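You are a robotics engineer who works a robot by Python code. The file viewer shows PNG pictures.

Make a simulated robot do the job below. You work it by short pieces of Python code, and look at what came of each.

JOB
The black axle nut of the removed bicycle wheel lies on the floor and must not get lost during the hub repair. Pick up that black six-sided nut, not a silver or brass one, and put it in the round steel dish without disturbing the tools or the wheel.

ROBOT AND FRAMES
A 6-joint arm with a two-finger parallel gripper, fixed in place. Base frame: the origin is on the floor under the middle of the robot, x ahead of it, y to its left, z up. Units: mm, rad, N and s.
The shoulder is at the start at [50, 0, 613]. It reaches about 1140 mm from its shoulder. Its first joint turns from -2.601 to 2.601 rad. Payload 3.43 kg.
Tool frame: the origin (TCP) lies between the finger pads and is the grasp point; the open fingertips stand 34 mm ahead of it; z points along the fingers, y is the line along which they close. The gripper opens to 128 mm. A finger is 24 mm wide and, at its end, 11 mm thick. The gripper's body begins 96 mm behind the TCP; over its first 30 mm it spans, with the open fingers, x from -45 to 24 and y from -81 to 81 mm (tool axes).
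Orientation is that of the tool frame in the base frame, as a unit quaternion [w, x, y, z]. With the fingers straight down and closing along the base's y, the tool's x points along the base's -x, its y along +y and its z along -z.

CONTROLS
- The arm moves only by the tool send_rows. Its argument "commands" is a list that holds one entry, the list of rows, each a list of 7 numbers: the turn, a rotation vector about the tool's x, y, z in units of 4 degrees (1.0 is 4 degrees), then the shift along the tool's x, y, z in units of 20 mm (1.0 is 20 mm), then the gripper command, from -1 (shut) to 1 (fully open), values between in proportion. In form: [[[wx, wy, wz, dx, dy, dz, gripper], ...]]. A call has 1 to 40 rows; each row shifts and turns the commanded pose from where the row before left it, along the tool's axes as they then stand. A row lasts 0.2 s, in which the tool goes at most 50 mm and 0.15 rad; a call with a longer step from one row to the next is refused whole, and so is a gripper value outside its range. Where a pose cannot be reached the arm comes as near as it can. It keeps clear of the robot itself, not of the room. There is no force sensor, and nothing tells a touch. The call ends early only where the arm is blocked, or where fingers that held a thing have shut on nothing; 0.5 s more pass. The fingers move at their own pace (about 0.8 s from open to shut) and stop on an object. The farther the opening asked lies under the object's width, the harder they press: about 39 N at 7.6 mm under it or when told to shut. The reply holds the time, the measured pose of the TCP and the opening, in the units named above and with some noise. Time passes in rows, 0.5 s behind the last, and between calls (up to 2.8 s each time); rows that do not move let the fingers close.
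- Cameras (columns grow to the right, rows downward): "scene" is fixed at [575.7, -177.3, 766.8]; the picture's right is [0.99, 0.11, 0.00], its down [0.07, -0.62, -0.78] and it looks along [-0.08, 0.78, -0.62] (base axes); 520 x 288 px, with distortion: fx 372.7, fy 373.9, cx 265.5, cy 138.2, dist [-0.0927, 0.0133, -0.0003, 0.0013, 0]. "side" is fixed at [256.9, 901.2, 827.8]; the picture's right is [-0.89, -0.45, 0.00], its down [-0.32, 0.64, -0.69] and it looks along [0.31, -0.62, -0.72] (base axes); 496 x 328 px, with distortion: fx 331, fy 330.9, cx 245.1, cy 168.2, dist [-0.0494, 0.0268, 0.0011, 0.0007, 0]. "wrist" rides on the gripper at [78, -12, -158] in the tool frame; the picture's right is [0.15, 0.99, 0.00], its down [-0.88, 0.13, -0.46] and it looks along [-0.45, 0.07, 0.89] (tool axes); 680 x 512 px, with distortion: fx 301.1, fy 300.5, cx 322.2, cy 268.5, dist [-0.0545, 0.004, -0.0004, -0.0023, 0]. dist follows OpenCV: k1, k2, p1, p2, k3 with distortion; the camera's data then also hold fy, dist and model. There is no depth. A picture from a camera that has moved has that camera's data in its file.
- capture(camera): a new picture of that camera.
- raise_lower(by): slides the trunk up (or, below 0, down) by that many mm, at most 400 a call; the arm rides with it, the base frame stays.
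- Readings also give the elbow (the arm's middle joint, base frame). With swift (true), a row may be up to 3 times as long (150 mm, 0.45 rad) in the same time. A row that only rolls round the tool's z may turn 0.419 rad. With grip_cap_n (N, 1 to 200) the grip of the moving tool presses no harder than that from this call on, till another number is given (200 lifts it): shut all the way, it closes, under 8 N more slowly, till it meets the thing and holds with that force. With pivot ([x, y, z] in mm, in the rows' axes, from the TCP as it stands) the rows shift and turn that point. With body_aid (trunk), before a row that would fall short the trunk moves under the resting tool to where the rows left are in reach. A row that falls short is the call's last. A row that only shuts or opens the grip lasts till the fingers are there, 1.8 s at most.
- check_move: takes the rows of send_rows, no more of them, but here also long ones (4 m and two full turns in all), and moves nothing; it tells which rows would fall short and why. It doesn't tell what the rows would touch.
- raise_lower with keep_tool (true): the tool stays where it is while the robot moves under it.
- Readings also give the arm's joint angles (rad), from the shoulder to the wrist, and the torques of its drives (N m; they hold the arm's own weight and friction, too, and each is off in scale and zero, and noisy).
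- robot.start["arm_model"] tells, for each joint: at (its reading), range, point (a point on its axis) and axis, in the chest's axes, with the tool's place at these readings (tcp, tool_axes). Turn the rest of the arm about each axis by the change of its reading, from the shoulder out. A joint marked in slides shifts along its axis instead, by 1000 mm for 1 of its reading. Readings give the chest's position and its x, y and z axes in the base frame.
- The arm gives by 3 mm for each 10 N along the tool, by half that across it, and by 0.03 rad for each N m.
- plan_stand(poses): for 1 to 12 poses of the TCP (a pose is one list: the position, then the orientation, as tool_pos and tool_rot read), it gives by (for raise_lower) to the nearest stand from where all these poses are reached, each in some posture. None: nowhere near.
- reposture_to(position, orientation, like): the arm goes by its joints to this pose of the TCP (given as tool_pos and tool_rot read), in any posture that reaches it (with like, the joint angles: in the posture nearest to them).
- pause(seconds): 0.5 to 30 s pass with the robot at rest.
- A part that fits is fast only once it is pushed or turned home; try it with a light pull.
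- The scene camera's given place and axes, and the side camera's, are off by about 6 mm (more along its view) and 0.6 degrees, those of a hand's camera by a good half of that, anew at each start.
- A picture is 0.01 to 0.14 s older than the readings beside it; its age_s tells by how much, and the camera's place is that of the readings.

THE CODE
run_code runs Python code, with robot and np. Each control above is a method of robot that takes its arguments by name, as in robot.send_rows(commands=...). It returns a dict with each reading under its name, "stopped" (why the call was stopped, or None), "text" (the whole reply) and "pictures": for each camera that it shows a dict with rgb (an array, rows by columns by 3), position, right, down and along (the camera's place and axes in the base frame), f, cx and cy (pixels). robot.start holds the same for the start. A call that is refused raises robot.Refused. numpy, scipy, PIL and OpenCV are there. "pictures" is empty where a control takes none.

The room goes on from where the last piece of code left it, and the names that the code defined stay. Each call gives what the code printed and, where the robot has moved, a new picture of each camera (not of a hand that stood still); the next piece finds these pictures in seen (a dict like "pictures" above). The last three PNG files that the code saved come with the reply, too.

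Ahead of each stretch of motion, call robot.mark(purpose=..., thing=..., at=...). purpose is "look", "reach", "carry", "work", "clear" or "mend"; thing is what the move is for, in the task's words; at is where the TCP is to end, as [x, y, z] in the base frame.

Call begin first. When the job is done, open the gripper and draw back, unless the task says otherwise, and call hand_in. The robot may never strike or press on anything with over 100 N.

Request:
begin()

```text
The code runs in /workdir/runs/start0.
t: 0.0
tool_pos: [409.6, 428.2, 466.3]
tool_rot: [0.001, 0.0, 1.0, 0.0]
opening: 127.9
joint angles: [-0.873, 1.745, 0.0, 0.049, 0.0, -1.745, 0.873]
joint torques: [0.0, 16.02, -0.64, 4.5, -0.29, 0.05, 0.06]
elbow: [347.0, 354.3, 696.9]
trunk travel left (down, up): [-88.0, 622.0]
chest position: [0.3, 0.1, 613.3]
chest axes: [[1.0, 0.0, 0.0001], [0.0, 1.0, 0.0], [-0.0001, 0.0, 1.0]]
at 0 s; pictures: scene, wrist, side
```

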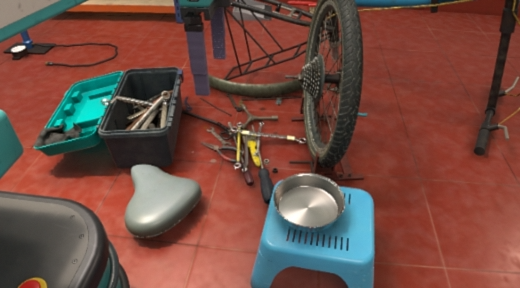

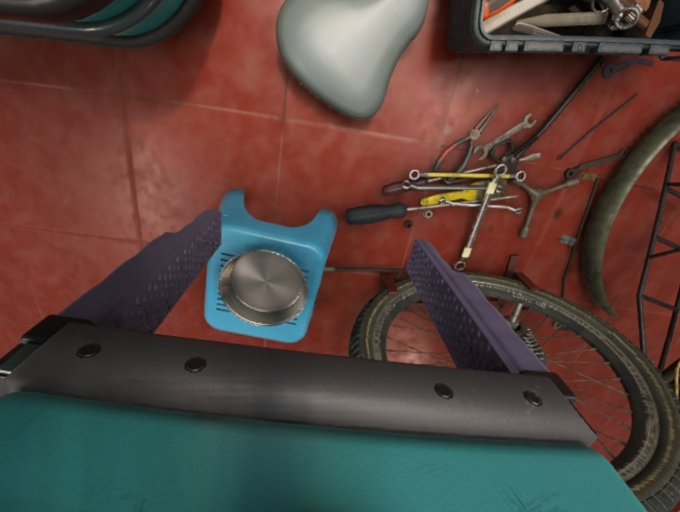

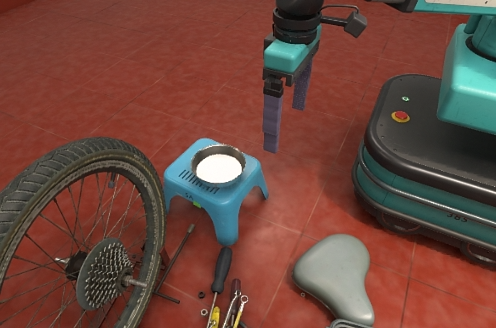

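```python
from PIL import Image
import cv2
print(robot.start.keys())
print(robot.start['arm_model'])
P=robot.start['pictures']
for k,v in P.items():
    print(k,{a:b for a,b in v.items() if a!='rgb'})
def crop(p,box,s,name):
    im=Image.fromarray(p['rgb']).crop(box)
    im=im.resize((im.width*s,im.height*s),Image.BICUBIC); im.save(name)
crop(P['scene'],(190,100,370,240),6,'a.png')
crop(P['wrist'],(330,100,620,300),4,'b.png')
crop(P['side'],(140,218,320,328),6,'c.png')
```

```text
dict_keys(['stopped', 'text', 't', 'tool_pos', 'tool_rot', 'opening', 'joint angles', 'joint torques', 'elbow', 'trunk travel left (down, up)', 'chest position', 'chest axes', 'pictures', 'arm_model'])
{'at': [-0.87214, 1.74568, 0.0, 0.04904, 0.0, -1.74568, 0.87214], 'range': [[-2.56563, 2.56563], [0.66323, 2.40855], [0.0, 0.0], [0.0, 0.38397], [-2.86234, 2.86234], [-2.00713, 2.00713], [-3.00197, 3.00197]], 'point': [[50.1, 0.0, -129.9], [50.1, 0.0, 0.1], [303.4, 301.6, 69.7], [347.1, 353.6, 81.7], [347.1, 353.6, 81.7], [410.5, 429.0, 99.1], [410.4, 429.0, 34.1]], 'axis': [[-0.0001, 0.0, -1.0], [0.7657, -0.6431, -0.0001], [0.0, 0.0, 0.0], [0.6334, 0.7541, 0.1739], [0.6334, 0.7541, 0.1739], [0.7657, -0.6432, -0.0001], [-0.0001, 0.0, -1.0]], 'slides': [False, False, False, True, False, False, False], 'tcp': [410.4, 429.0, -146.9], 'tool_axes': [[-1.0, 0.0, 0.0001], [0.0, 1.0, 0.0], [-0.0001, 0.0, -1.0]]}
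scene {'position': array([ 575.7, -177.3,  766.8]), 'right': array([0.9944, 0.106 , 0.    ]), 'down': array([ 0.0661, -0.6205, -0.7814]), 'along': array([-0.0828,  0.777 , -0.624 ]), 'f': 372.7, 'cx': 265.5, 'cy': 138.2, 'fy': 373.9, 'dist': array([-0.0927,  0.0133, -0.0003,  0.0013,  0.    ]), 'model': 'radial', 'age_s': 0.045}
wrist {'position': array([332.5, 417.7, 624.5]), 'right': array([-0.1471,  0.9891, -0.    ]), 'down': array([0.8798, 0.1308, 0.4569]), 'along': array([ 0.452 ,  0.0672, -0.8895]), 'f': 301.1, 'cx': 322.2, 'cy': 268.5, 'fy': 300.5, 'dist': array([-0.0545,  0.004 , -0.0004, -0.0023,  0.    ]), 'model': 'radial', 'age_s': 0.043}
side {'position': array([256.9, 901.2, 827.8]), 'right': array([-0.8941, -0.448 ,  0.    ]), 'down': array([-0.3231,  0.6449, -0.6926]), 'along': array([ 0.3103, -0.6192, -0.7213]), 'f': 331.0, 'cx': 245.1, 'cy': 168.2, 'fy': 330.9, 'dist': array([-0.0494,  0.0268,  0.0011,  0.0007,  0.    ]), 'model': 'radial', 'age_s': 0.022}
at 0 s; pictures: a.png, b.png, c.png
```

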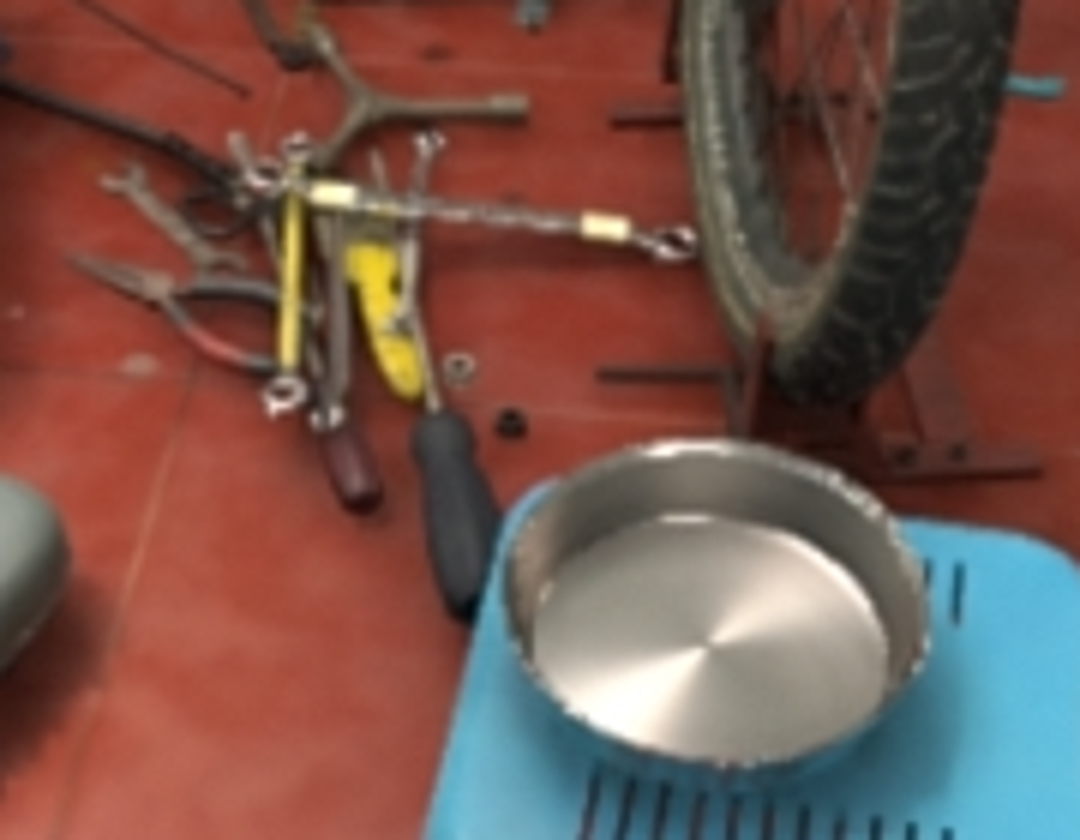

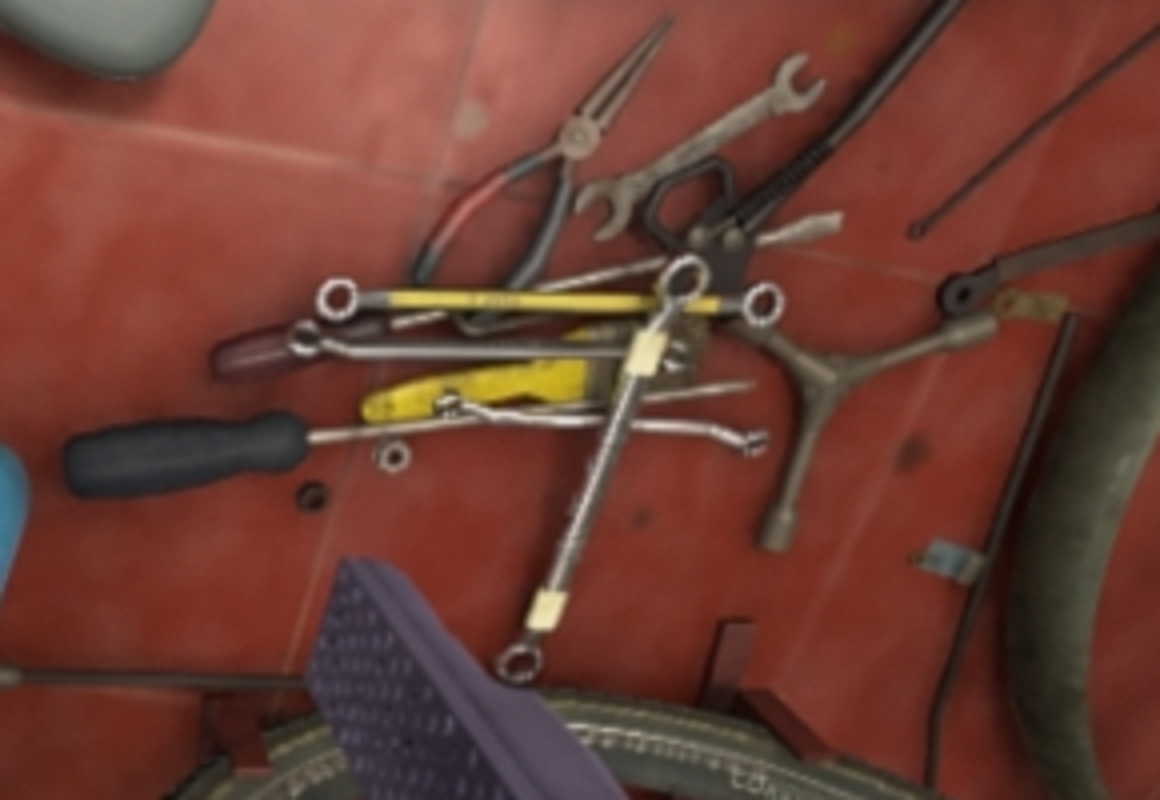

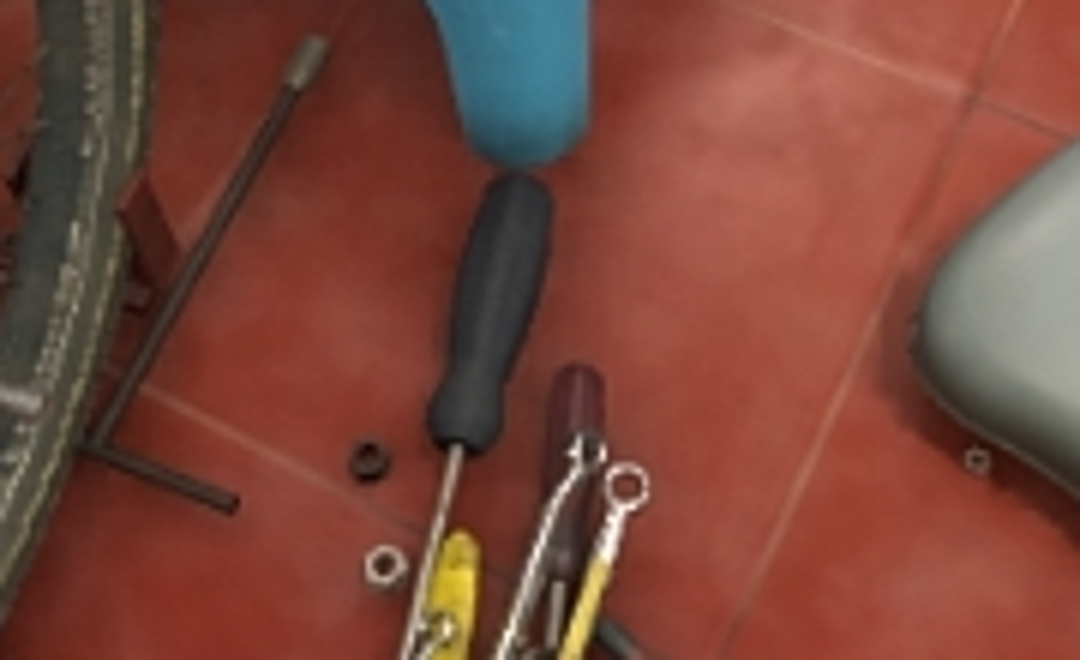

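```python
from scipy.spatial.transform import Rotation as Rot
def K(p): return np.array([[p['f'],0,p['cx']],[0,p['fy'],p['cy']],[0,0,1]])
def Rc(p): return np.array([p['right'],p['down'],p['along']]).T
def ray(p,uv):
    n=cv2.undistortPointsIter(np.array([[uv]],float),K(p),np.array(p['dist']),None,None,(3,100,1e-9))[0,0]
    d=Rc(p)@np.array([n[0],n[1],1]); return np.array(p['position']),d/np.linalg.norm(d)
def onz(p,uv,z=0):
    o,d=ray(p,uv); return o+d*(z-o[2])/d[2]
def proj(p,X):
    X=np.atleast_2d(X).astype(float); c=(X-p['position'])@Rc(p)
    return cv2.projectPoints(c,np.zeros(3),np.zeros(3),K(p),np.array(p['dist']))[0][:,0]
def tri(obs):
    A=np.zeros((3,3));b=np.zeros(3)
    for p,uv in obs:
        o,d=ray(p,uv);M=np.eye(3)-np.outer(d,d);A+=M;b+=M@o
    X=np.linalg.solve(A,b)
    return X,[np.round(proj(p,X)[0]-uv,1) for p,uv in obs]
np.set_printoptions(precision=3,suppress=True)
S,W,D=P['scene'],P['wrist'],P['side']
a=lambda x,y:(190+x/6-.5,100+y/6-.5)
b=lambda x,y:(330+x/4-.5,100+y/4-.5)
c=lambda x,y:(140+x/6-.5,218+y/6-.5)
for n,ob in dict(black=[(S,a(511,423)),(W,b(312,497)),(D,c(369,461))],silver=[(S,a(459,367)),(W,b(392,456)),(D,c(385,566))],
   hfront=[(S,a(435,412)),(W,b(307,438)),(D,c(457,447))],hend=[(W,b(65,465)),(D,c(520,178))],tend=[(S,a(600,374)),(D,c(237,505))],ring=[(S,a(285,392)),(W,b(338,299)),(D,c(626,485))]).items():
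    print(n,tri(ob),[onz(p,uv,5) for p,uv in ob])
crop(S,(240,0,400,288),4,'a.png')
crop(W,(190,170,360,360),5,'b.png')
crop(D,(0,120,290,328),4,'c.png')
```

```text
black (array([516.392, 636.758,  -7.802]), [array([-0.1,  0.3]), array([0.5, 0.2]), array([ 0.1, -0.2])]) [array([517.549, 624.535,   5.   ]), array([512.354, 631.075,   5.   ]), array([512.331, 641.375,   5.   ])]
silver (array([486.289, 672.725,  -5.13 ]), [array([-0.1,  0.2]), array([0.4, 0.2]), array([ 0. , -0.2])]) [array([487.712, 662.696,   5.   ]), array([483.486, 667.556,   5.   ]), array([483.378, 675.912,   5.   ])]
hfront (array([480.22 , 620.076,  10.851]), [array([-0. ,  0.5]), array([1. , 0.5]), array([ 0.3, -0.4])]) [array([479.346, 628.396,   5.   ]), array([481.017, 619.595,   5.   ]), array([482.162, 619.287,   5.   ])]
hend (array([516.959, 495.36 ,   7.78 ]), [array([-0.1,  1.3]), array([0.8, 0.5])]) [array([514.977, 495.504,   5.   ]), array([520.671, 493.708,   5.   ])]
tend (array([557.713, 679.054,  -8.376]), [array([-0.4,  0.1]), array([-0.5, -0.2])]) [array([559.234, 664.998,   5.   ]), array([551.557, 682.362,   5.   ])]
ring (array([406.877, 609.727,  27.491]), [array([-0.4,  0.2]), array([0.3, 0.5]), array([-0.1, -0.1])]) [array([402.842, 634.814,   5.   ]), array([408.802, 616.091,   5.   ]), array([410.701, 601.654,   5.   ])]
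at 0 s; pictures: a.png, b.png, c.png
```

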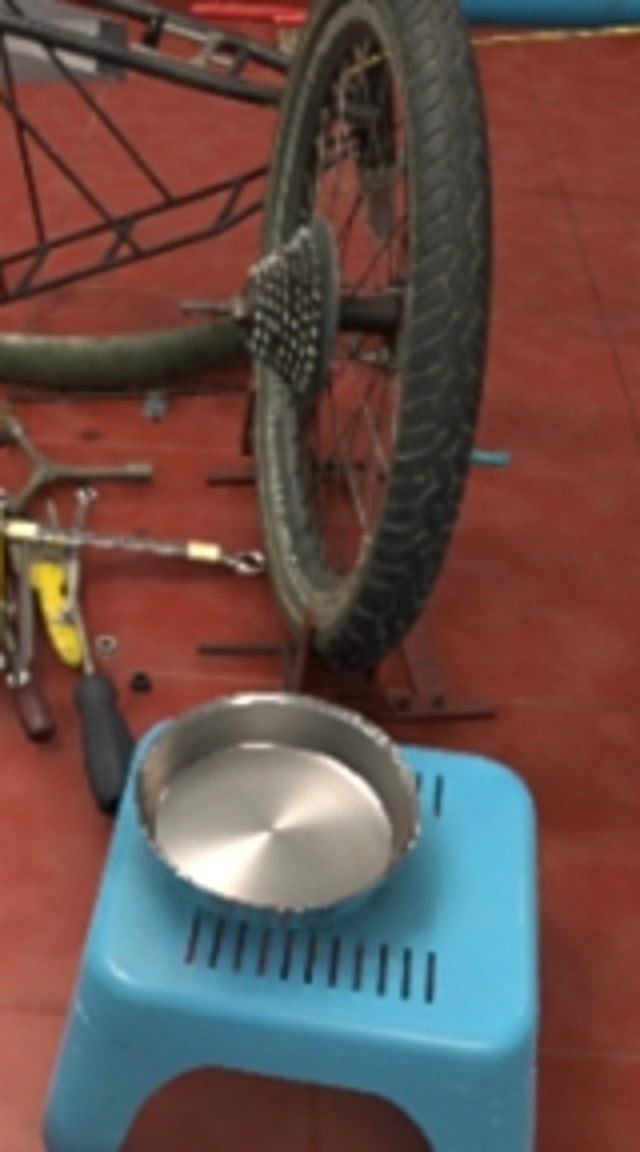

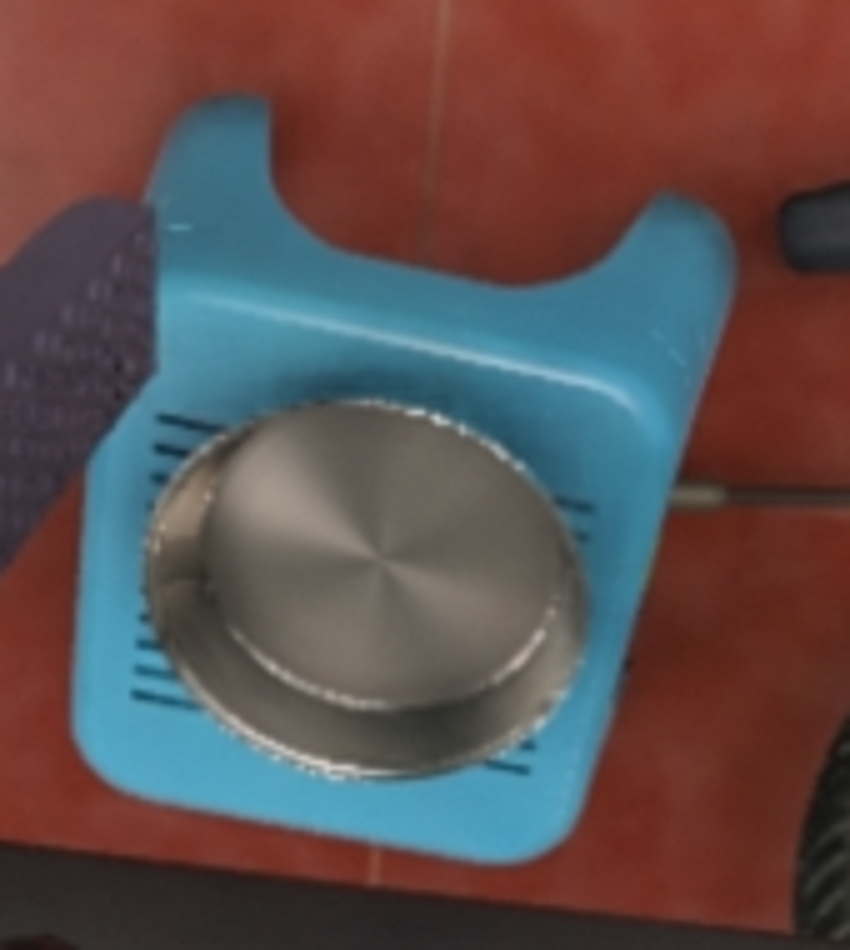

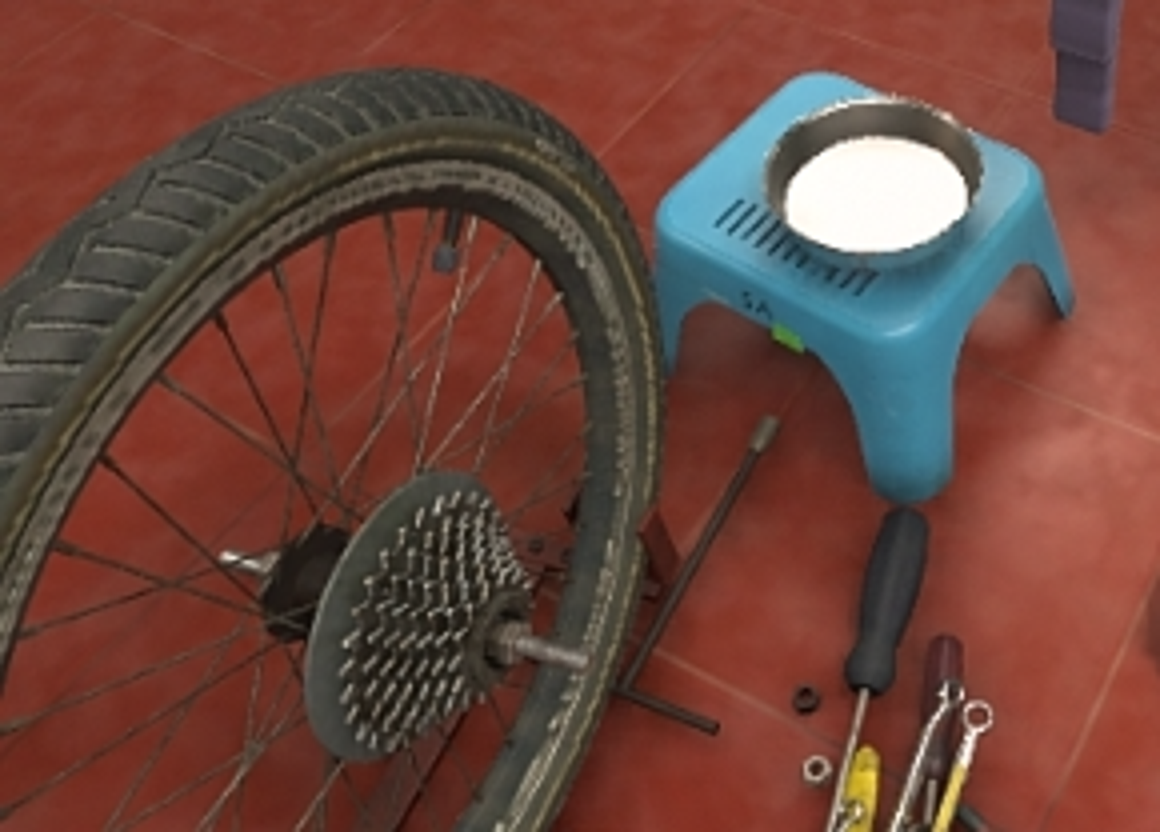

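```python
a2=lambda x,y:(240+x/4-.5,y/4-.5)
b2=lambda x,y:(190+x/5-.5,170+y/5-.5)
c2=lambda x,y:(x/4-.5,120+y/4-.5)
print('axle tip',tri([(S,a2(183,306)),(D,c2(585,660))]))
print('axle base',tri([(S,a2(245,307)),(D,c2(497,641))]))
print('dish centre',tri([(S,a2(273,830)),(W,b2(381,565))]))
from scipy.optimize import least_squares
rim={'S':[a(503,577),a(700,441),a(928,610),a(730,768),a(570,715),a(880,508),a(560,484),a(880,712)],
'W':[b2(147,570),b2(350,400),b2(590,610),b2(370,778),b2(210,715),b2(520,465),b2(220,440),b2(540,715)],
'D':[c2(765,175),c2(870,98),c2(984,170),c2(875,256)]}
PP={'S':S,'W':W,'D':D}
def res(x):
    return [np.linalg.norm(onz(PP[k],uv,x[2])[:2]-x[:2])-x[3] for k in rim for uv in rim[k]]
r=least_squares(res,[600,350,200,70]);print(r.x,r.fun)
# overlay wheel model
def overlay(p,pts,s,name):
    im=cv2.resize(p['rgb'],None,fx=s,fy=s,interpolation=cv2.INTER_CUBIC)
    for u,v in proj(p,pts):
        if abs(u)<2000 and abs(v)<2000: cv2.circle(im,(int((u+.5)*s),int((v+.5)*s)),2,(0,255,0),-1)
    Image.fromarray(im).save(name)
crop(D,(230,0,400,170),6,'c.png')
crop(S,(120,0,400,200),4,'a.png')
crop(W,(340,230,680,512),3,'b.png')
```

```text
axle tip (array([533.909, 749.063, 251.31 ]), [array([ 0.4, -0.2]), array([0.6, 0.2])])
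axle base (array([577.551, 759.413, 247.657]), [array([ 0.5, -0.2]), array([0.7, 0.3])])
dish centre (array([610.331, 356.983, 159.145]), [array([ 0.5, -0.3]), array([-0.2, -0.6])])
[610.531 358.718 183.669  75.243] [ 0.09   0.643 -2.506  0.63   0.915 -0.512  0.181 -2.9    1.601 -1.219
 -1.06   1.939  4.409 -2.157 -0.63  -1.746  0.927 -2.17  -1.022  4.585]
at 0 s; pictures: c.png, a.png, b.png
```

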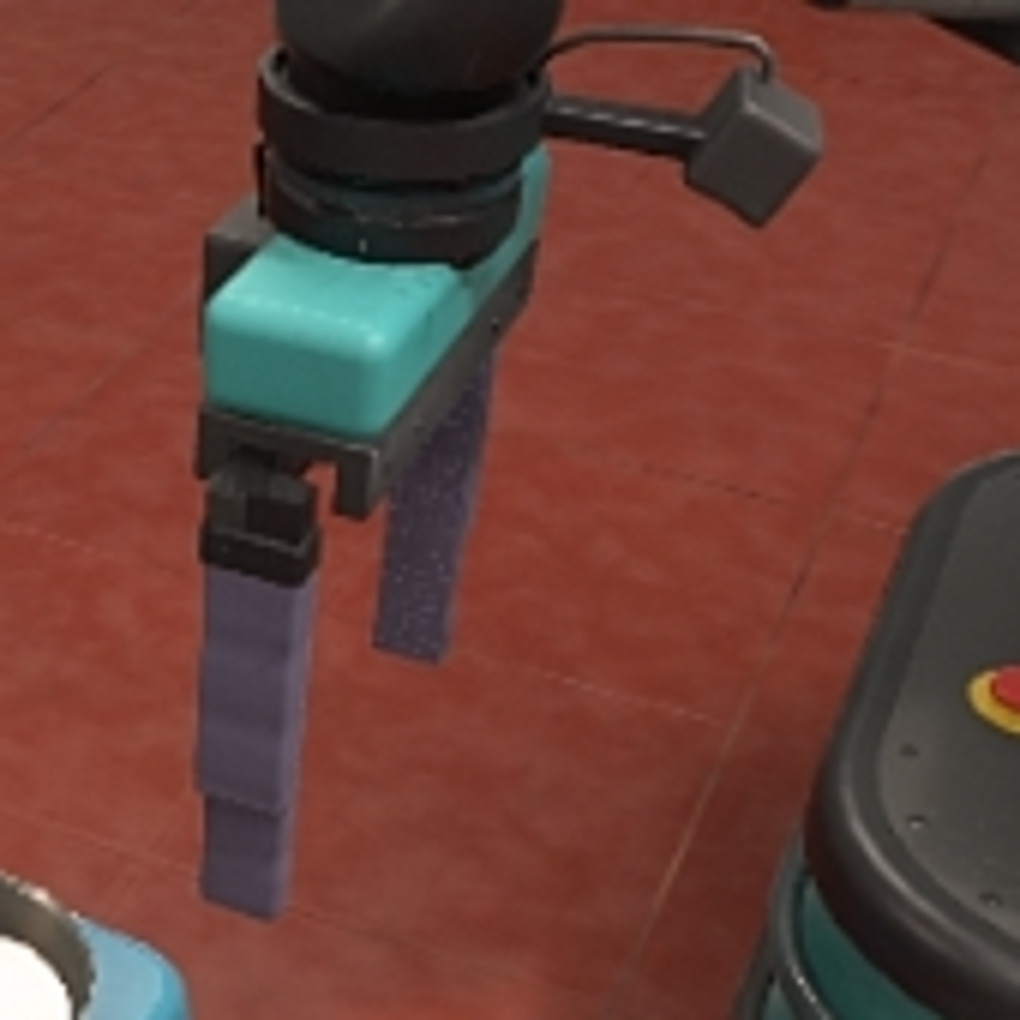

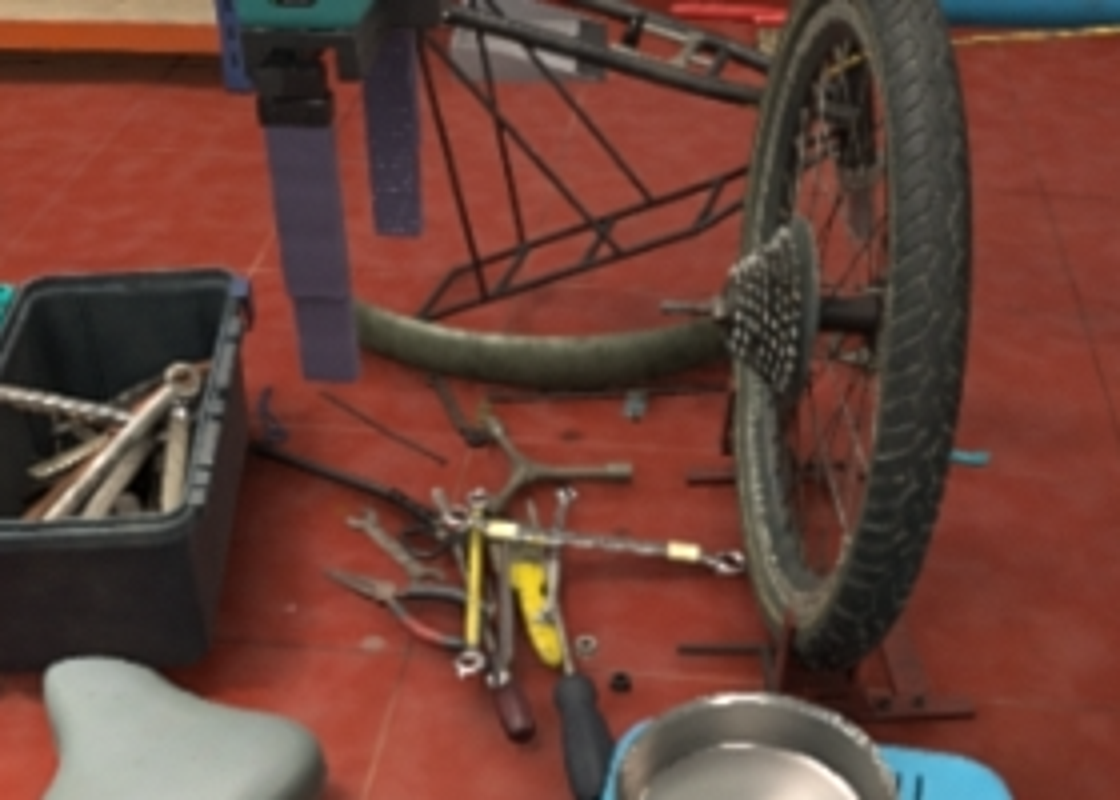

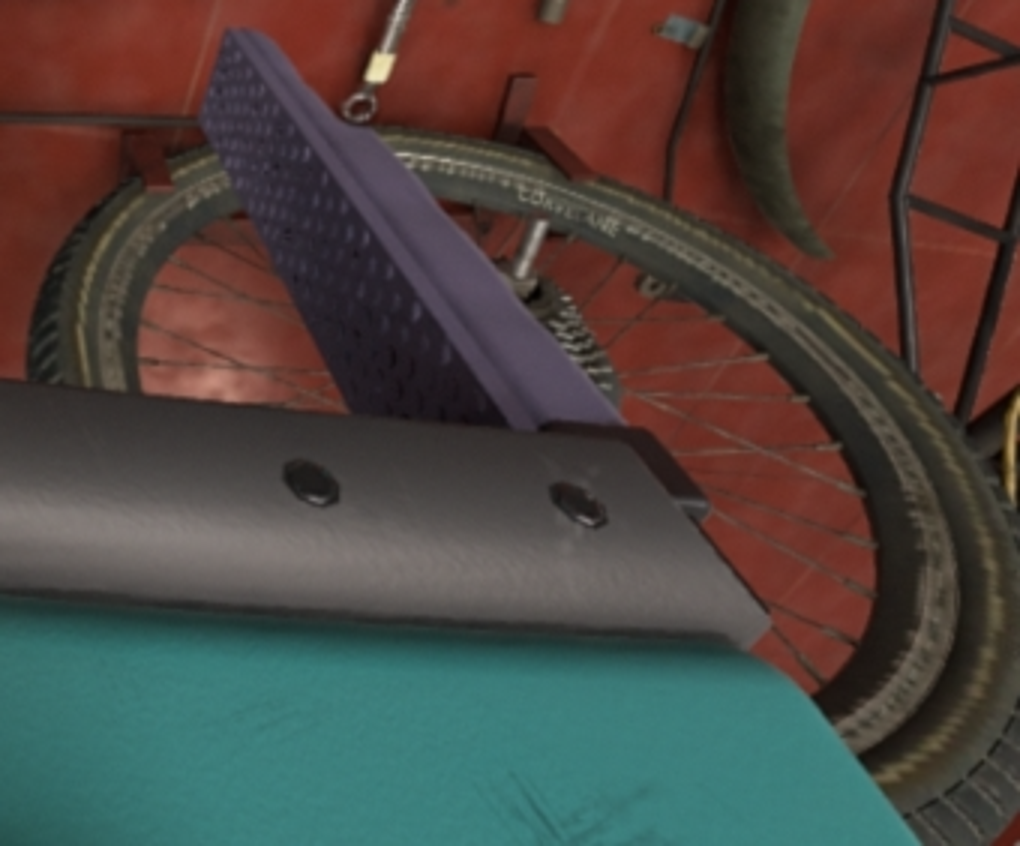

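```python
def Rq(q): return Rot.from_quat([q[1],q[2],q[3],q[0]])
def down(yaw): return Rot.from_euler('z',yaw,degrees=True)*Rot.from_matrix(np.diag([-1.,1,-1]))
cur={'p':np.array(robot.start['tool_pos'],float),'R':Rq(robot.start['tool_rot']),'g':1.0}
G=lambda mm: mm/64-1
def rows_for(poses):
    p,R=cur['p'],cur['R'];rows=[]
    for p2,R2,g in poses:
        w=(R.inv()*R2).as_rotvec()/np.radians(4); d=R.inv().apply(p2-p)/20
        rows.append([*map(float,w),*map(float,d),float(g)]);p,R=p2,R2
    return rows
def line(p1,R1,g1,n):
    p0,R0,g0=cur['p'],cur['R'],cur['g'];rv=(R0.inv()*R1).as_rotvec();out=[]
    for i in range(1,n+1):
        t=i/n;s=t*t*(3-2*t)
        out.append((p0+(np.array(p1)-p0)*s,R0*Rot.from_rotvec(rv*s),g0+(g1-g0)*s))
    return out
def run(poses,**kw):
    r=robot.send_rows(commands=[rows_for(poses)],**kw)
    cur['p'],cur['R'],cur['g']=poses[-1]
    print(r['text']);return r
tgt=[513,632,95]
ps=line(tgt,down(10),G(40),16)
ck=robot.check_move(commands=[rows_for(ps+[(np.array([513,632,35.]),down(10),G(40))])]);print(ck['text'])
```

```text
every row is in reach
at 0 s; pictures: scene, wrist, side
```

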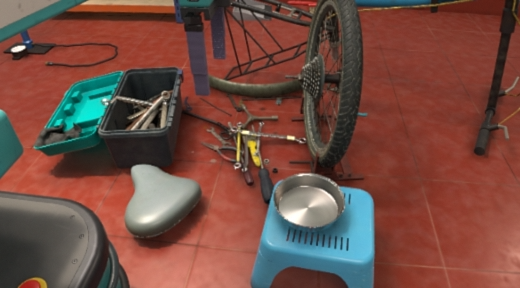

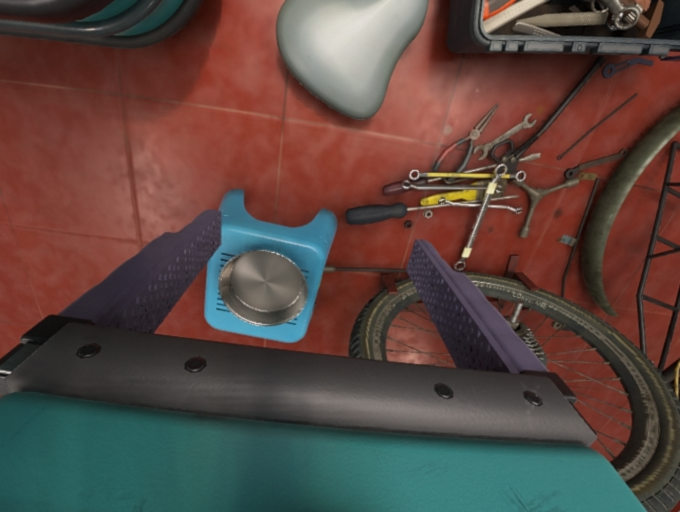

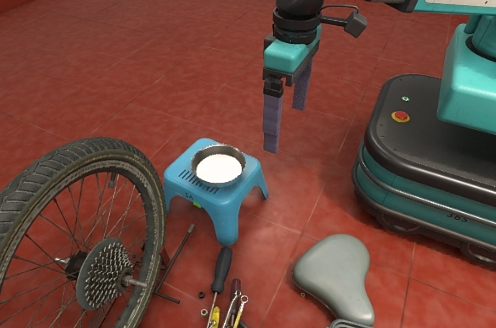

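```python
robot.mark(purpose='reach',thing='black axle nut',at=tgt)
r=run(ps)
```

```text
t: 3.7
tool_pos: [513.8, 632.9, 96.2]
tool_rot: [0.001, -0.086, 0.996, -0.002]
opening: 40.8
joint angles: [-0.941, 1.237, 0.0, 0.311, -0.003, -1.239, 0.77]
joint torques: [0.29, 23.07, -0.51, -9.16, -0.3, 0.03, 0.18]
elbow: [456.4, 561.7, 376.1]
joints allow a turn about the tool's z of: [2.094, -3.665]
trunk travel left (down, up): [-88.0, 622.0]
chest position: [0.3, 0.1, 613.3]
chest axes: [[1.0, 0.0, 0.0001], [0.0, 1.0, -0.0001], [-0.0001, 0.0001, 1.0]]
at 4 s; pictures: scene, wrist, side
```

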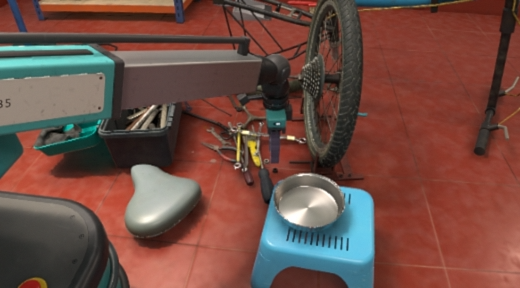

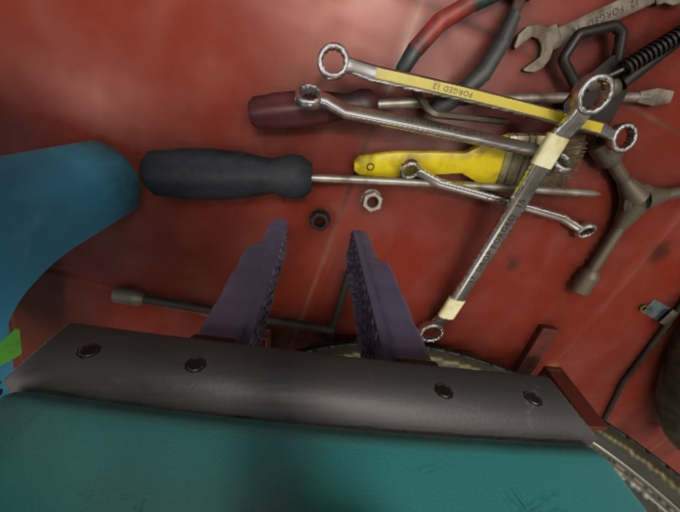

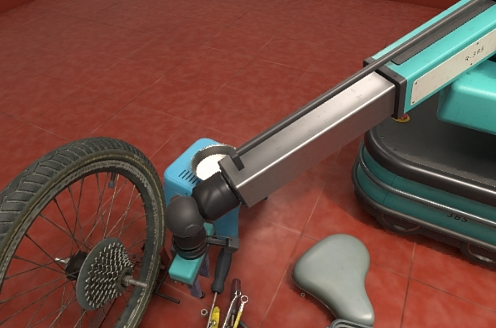

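```python
def avg(cam,n=8):
    rs=[robot.capture(camera=cam) for _ in range(n)]
    pp=[x['pictures'][cam] for x in rs]
    p=dict(pp[0]);p['f32']=np.mean([q['rgb'].astype(np.float32) for q in pp],0);p['rgb']=p['f32'].round().astype(np.uint8)
    for k in ['position','right','down','along']: p[k]=np.mean([q[k] for q in pp],0)
    if 'tool_pos' in rs[0]:
        p['tp']=np.mean([x['tool_pos'] for x in rs],0);p['tq']=np.mean([x['tool_rot'] for x in rs],0)
    return p
W1=avg('wrist');print({k:v for k,v in W1.items() if k not in('rgb','f32')})
def ortho(p,cx,cy,z,half,s,name,gam=.6):
    n=int(2*half*s);xs=cx+(np.arange(n)-n/2)/s;ys=cy-(np.arange(n)-n/2)/s
    X,Y=np.meshgrid(xs,ys);uv=proj(p,np.c_[X.ravel(),Y.ravel(),np.full(n*n,z)]).reshape(n,n,2).astype(np.float32)
    im=cv2.remap(p['f32'],uv[...,0],uv[...,1],cv2.INTER_CUBIC)
    im=(255*(im.clip(0,255)/255)**gam).astype(np.uint8);Image.fromarray(im).save(name);return im
ortho(W1,513,632,9,60,8,'a.png')
im=cv2.resize(W1['f32'][195:245,295:345],None,fx=18,fy=18,interpolation=cv2.INTER_CUBIC)
Image.fromarray((im*2.3).clip(0,255).astype(np.uint8)).save('b.png')
crop(W1,(250,170,400,300),7,'c.png')
```

```text
{'position': array([438.3, 608.3, 253.9]), 'right': array([-0.311,  0.95 , -0.005]), 'down': array([0.845, 0.28 , 0.456]), 'along': array([ 0.434,  0.137, -0.89 ]), 'f': 301.1, 'cx': 322.2, 'cy': 268.5, 'fy': 300.5, 'dist': array([-0.054,  0.004, -0.   , -0.002,  0.   ]), 'model': 'radial', 'age_s': 0.047}
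at 4 s; pictures: a.png, b.png, c.png
```

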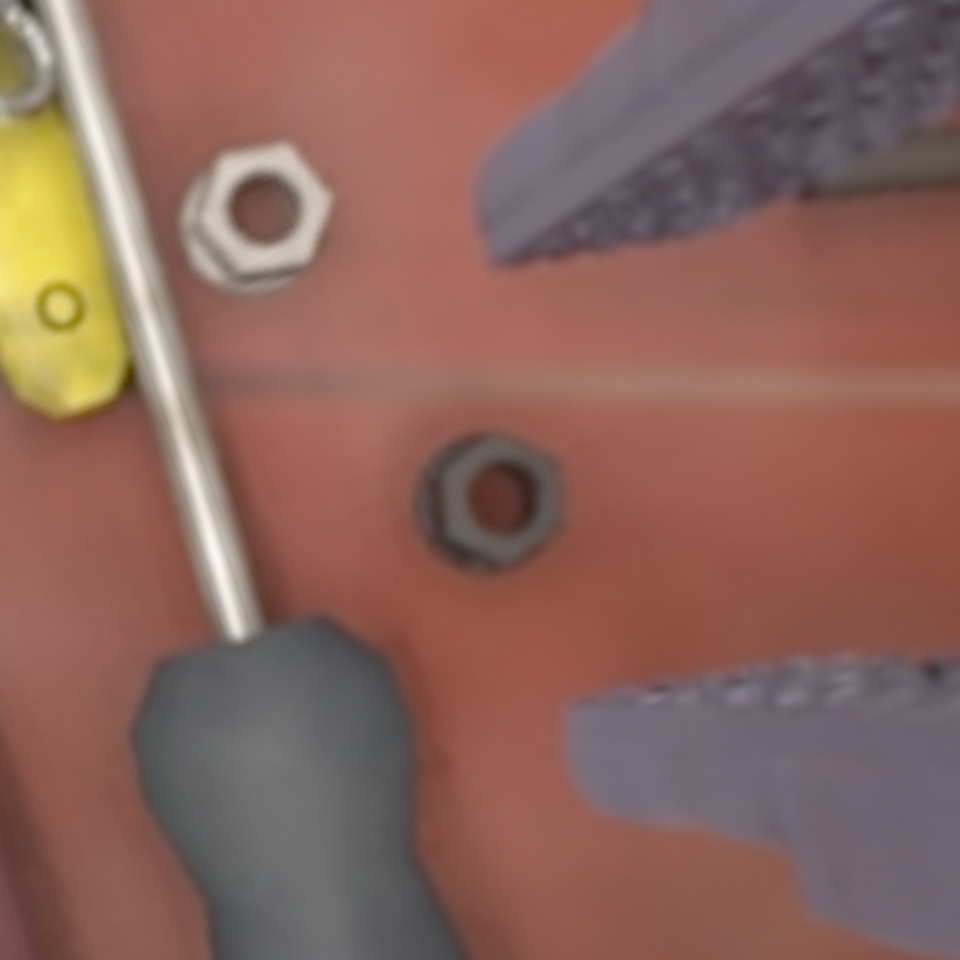

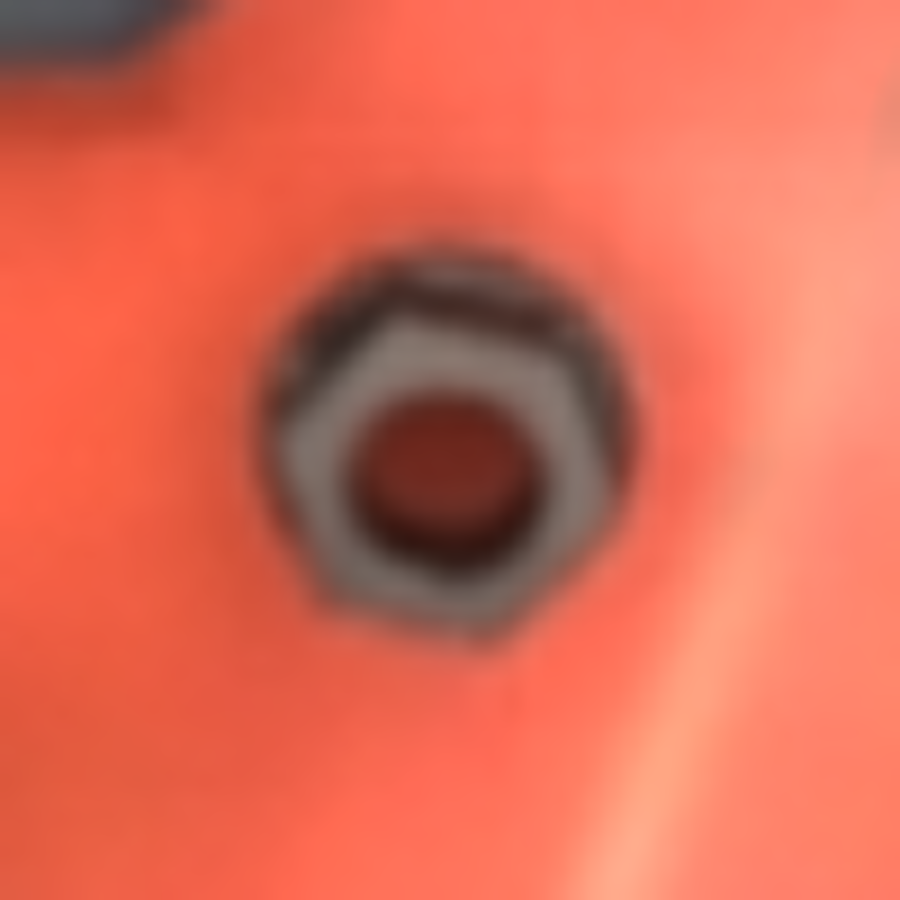

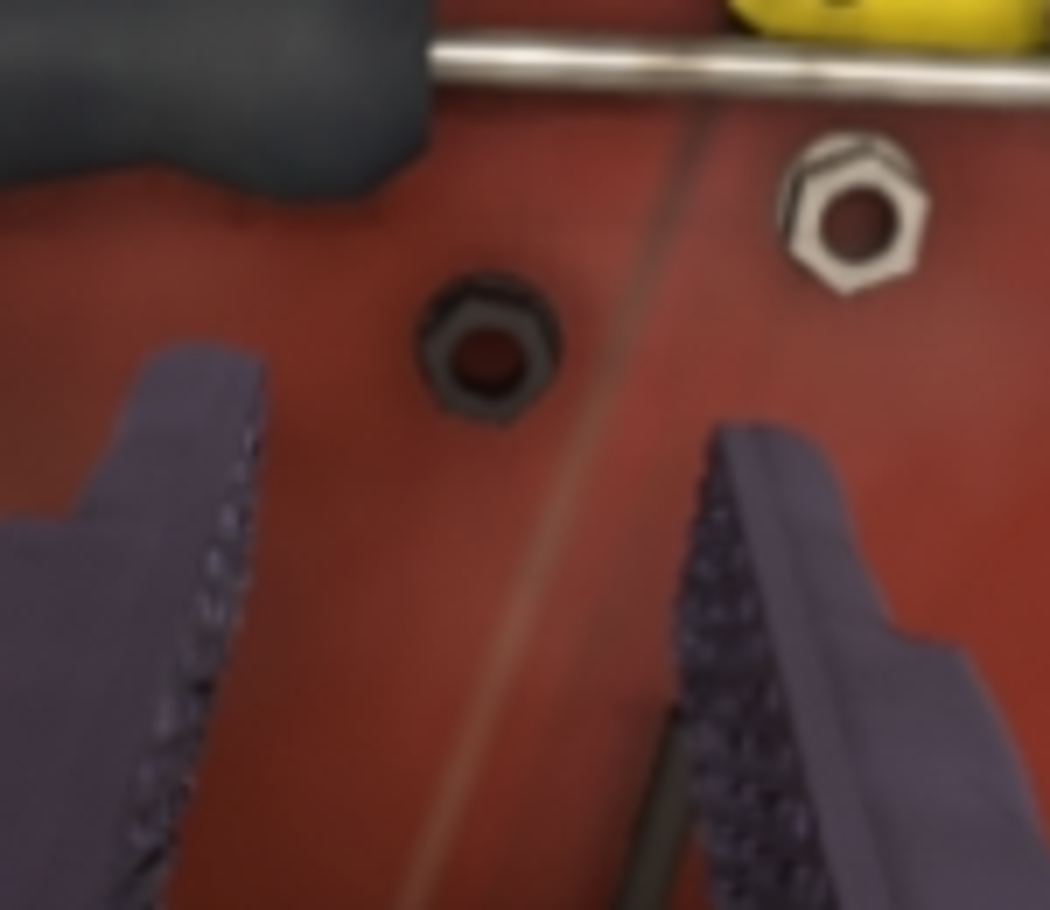

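```python
e=lambda x,y:(295+x/18-.5,195+y/18-.5)
f=lambda x,y:(250+x/7-.5,170+y/7-.5)
V=np.array([onz(W1,e(*q),9) for q in [(398,308),(565,350),(622,505),(492,645),(325,598),(275,440)]])
C=V.mean(0);print(C,np.linalg.norm(V-C,axis=1),np.degrees(np.arctan2(*(V-C)[:,1::-1].T))%60)
print(tri([(W,b(312,497)),(W1,e(447,450))]),tri([(W,b(392,456)),(W1,f(857,222))]))
T1=(np.array(r['tool_pos']),Rq(r['tool_rot']));T0=(np.array(robot.start['tool_pos']),Rq(robot.start['tool_rot']))
print(T1[1].inv().apply(W1['position']-T1[0]),T0[1].inv().apply(W['position']-T0[0]))
def fing(T,op):
    pts=[]
    for s in(-1,1):
        pts+=[(x,s*op/2,34) for x in np.linspace(-12,12,7)]
        pts+=[(12,s*(op/2+y),34) for y in np.linspace(0,11,4)]
        pts+=[(x,s*op/2,z) for x in(-12,12) for z in np.linspace(-60,34,12)]
    return T[0]+T[1].apply(pts)
def ov(p,pts,box,s,name):
    im=cv2.resize(p['rgb'][box[1]:box[3],box[0]:box[2]],None,fx=s,fy=s,interpolation=cv2.INTER_CUBIC)
    im=(255*(im/255)**.7).astype(np.uint8)
    for u,v in proj(p,pts): cv2.circle(im,(int((u+.5-box[0])*s),int((v+.5-box[1])*s)),2,(0,255,0),-1)
    Image.fromarray(im).save(name)
ov(W1,fing(T1,40.8),(220,195,420,365),6,'a.png')
ov(W,fing(T0,127.9),(150,190,490,380),4,'b.png')
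S1=avg('scene');ov(S1,fing(T1,40.8),(245,115,305,185),14,'c.png')
```

```text
[515.539 629.635   9.   ] [8.395 8.261 8.403 8.697 8.394 8.196] [33.267 35.844 38.363 32.428 34.581 36.001]
(array([511.81 , 628.871,  12.162]), [array([-0.1,  0.7]), array([ 0.4, -1.7])]) (array([484.664, 666.512,   6.66 ]), [array([-0.4,  0.7]), array([ 1.1, -1.6])])
[  78.339  -11.95  -157.781] [  76.783  -10.5   -158.354]
at 4 s; pictures: a.png, b.png, c.png
```

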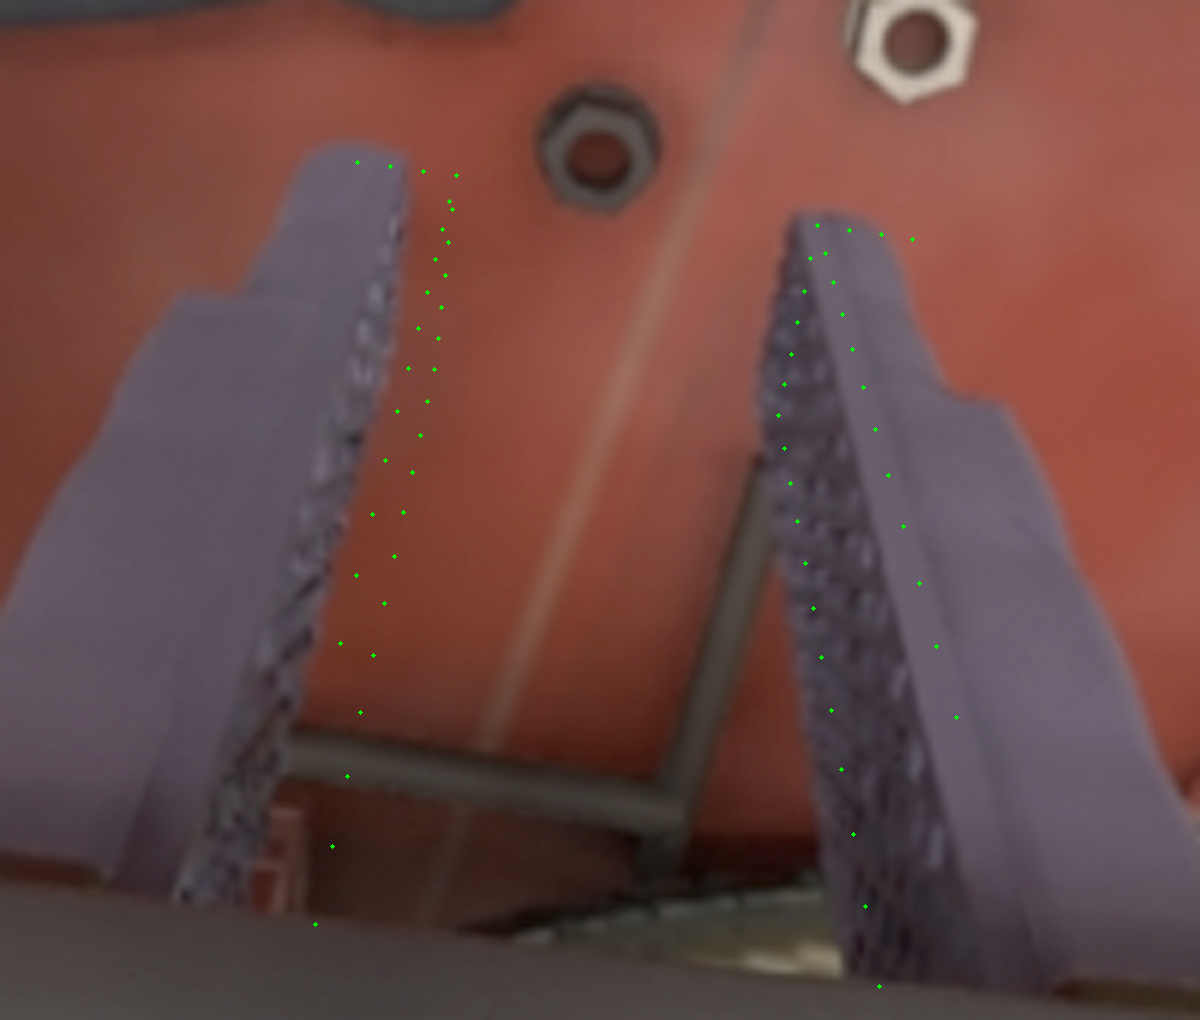

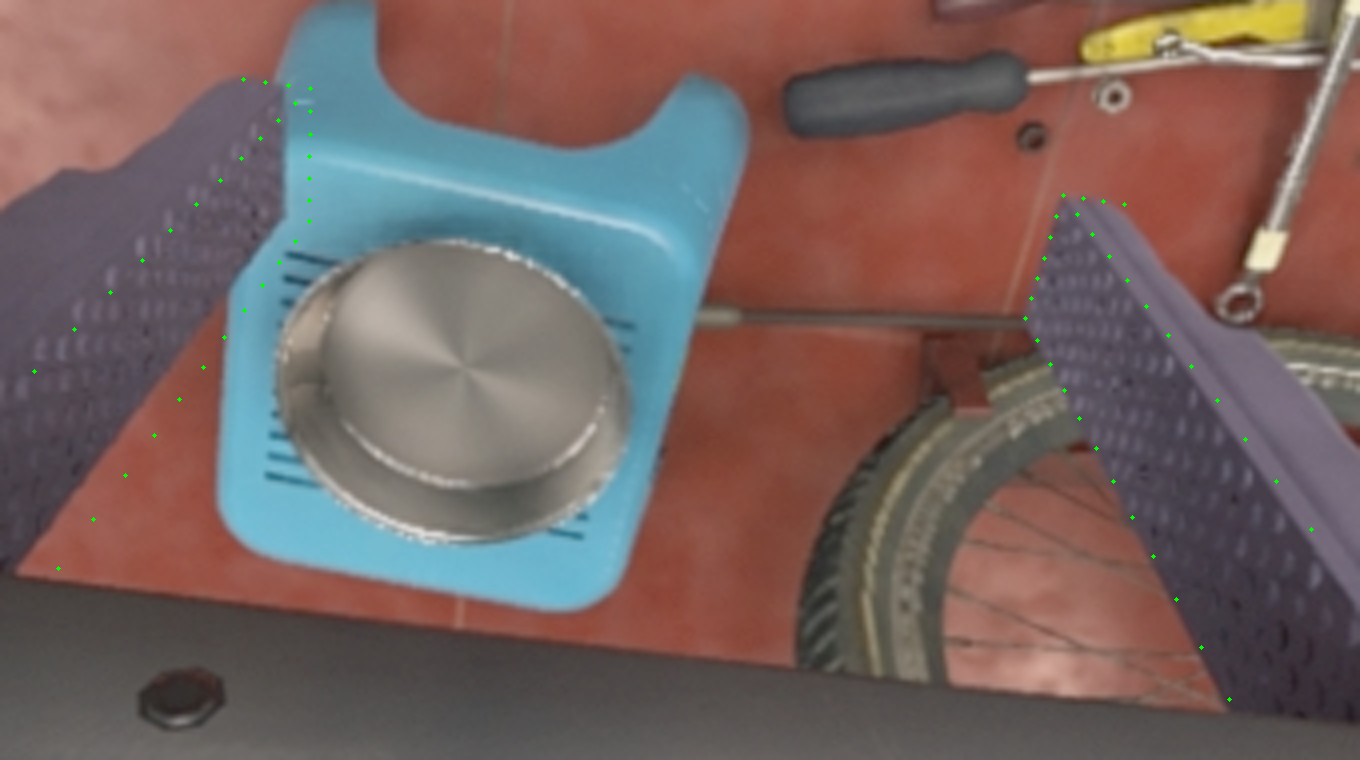

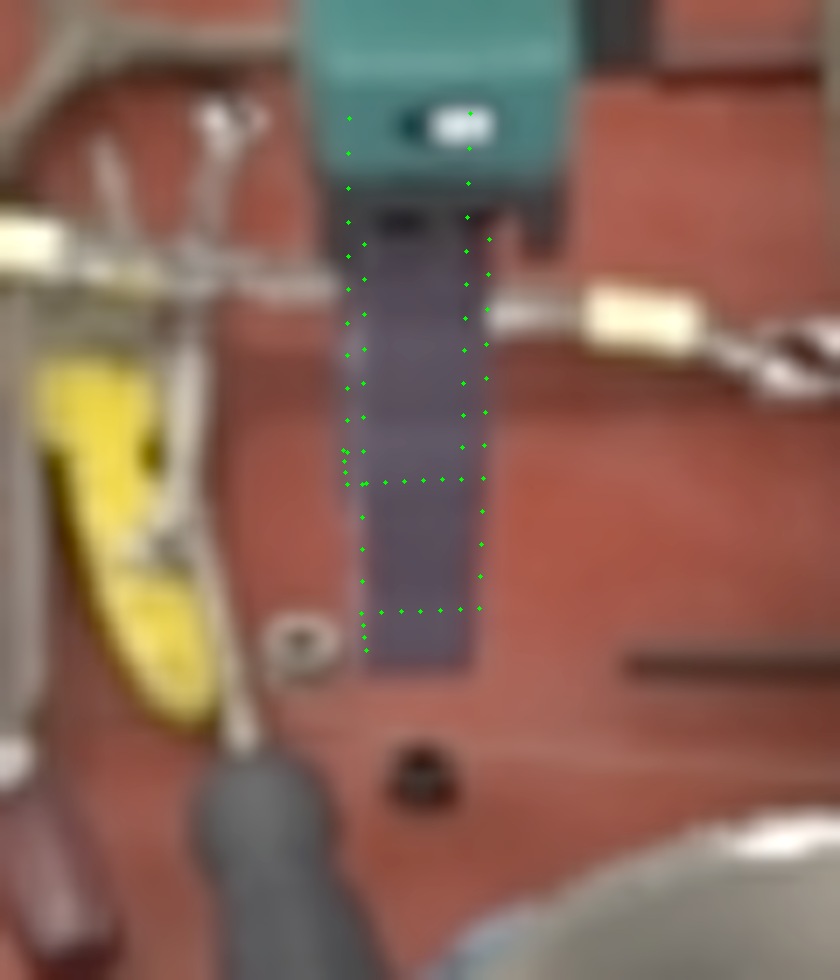

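```python
gp=[515.7,632.9,35.5]
robot.mark(purpose='reach',thing='black axle nut',at=gp)
r=run(line(gp,down(35),G(33),8))
W2=avg('wrist');T2=(np.array(r['tool_pos']),Rq(r['tool_rot']))
print(W2['position'])
ov(W2,np.array([[0,0,0.]]),(250,185,390,305),7,'a.png')
S2=avg('scene');crop(S2,(245,130,305,195),14,'b.png')
D2=avg('side');crop(D2,(170,260,240,325),14,'c.png')
```

```text
t: 5.7
tool_pos: [515.5, 634.0, 34.5]
tool_rot: [0.0, -0.3, 0.954, -0.002]
opening: 35.2
joint angles: [-0.937, 1.171, 0.0, 0.333, -0.003, -1.173, 0.33]
joint torques: [-0.49, 22.21, 0.0, -11.3, -0.38, 0.08, 0.14]
elbow: [461.1, 558.0, 322.1]
joints allow a turn about the tool's z of: [2.618, -3.316]
trunk travel left (down, up): [-88.0, 622.0]
chest position: [0.3, 0.2, 613.3]
chest axes: [[1.0, 0.0, 0.0001], [0.0, 1.0, -0.0001], [-0.0001, 0.0001, 1.0]]
[457.6 579.8 193.8]
at 6 s; pictures: scene, wrist, side, a.png, b.png, c.png
```

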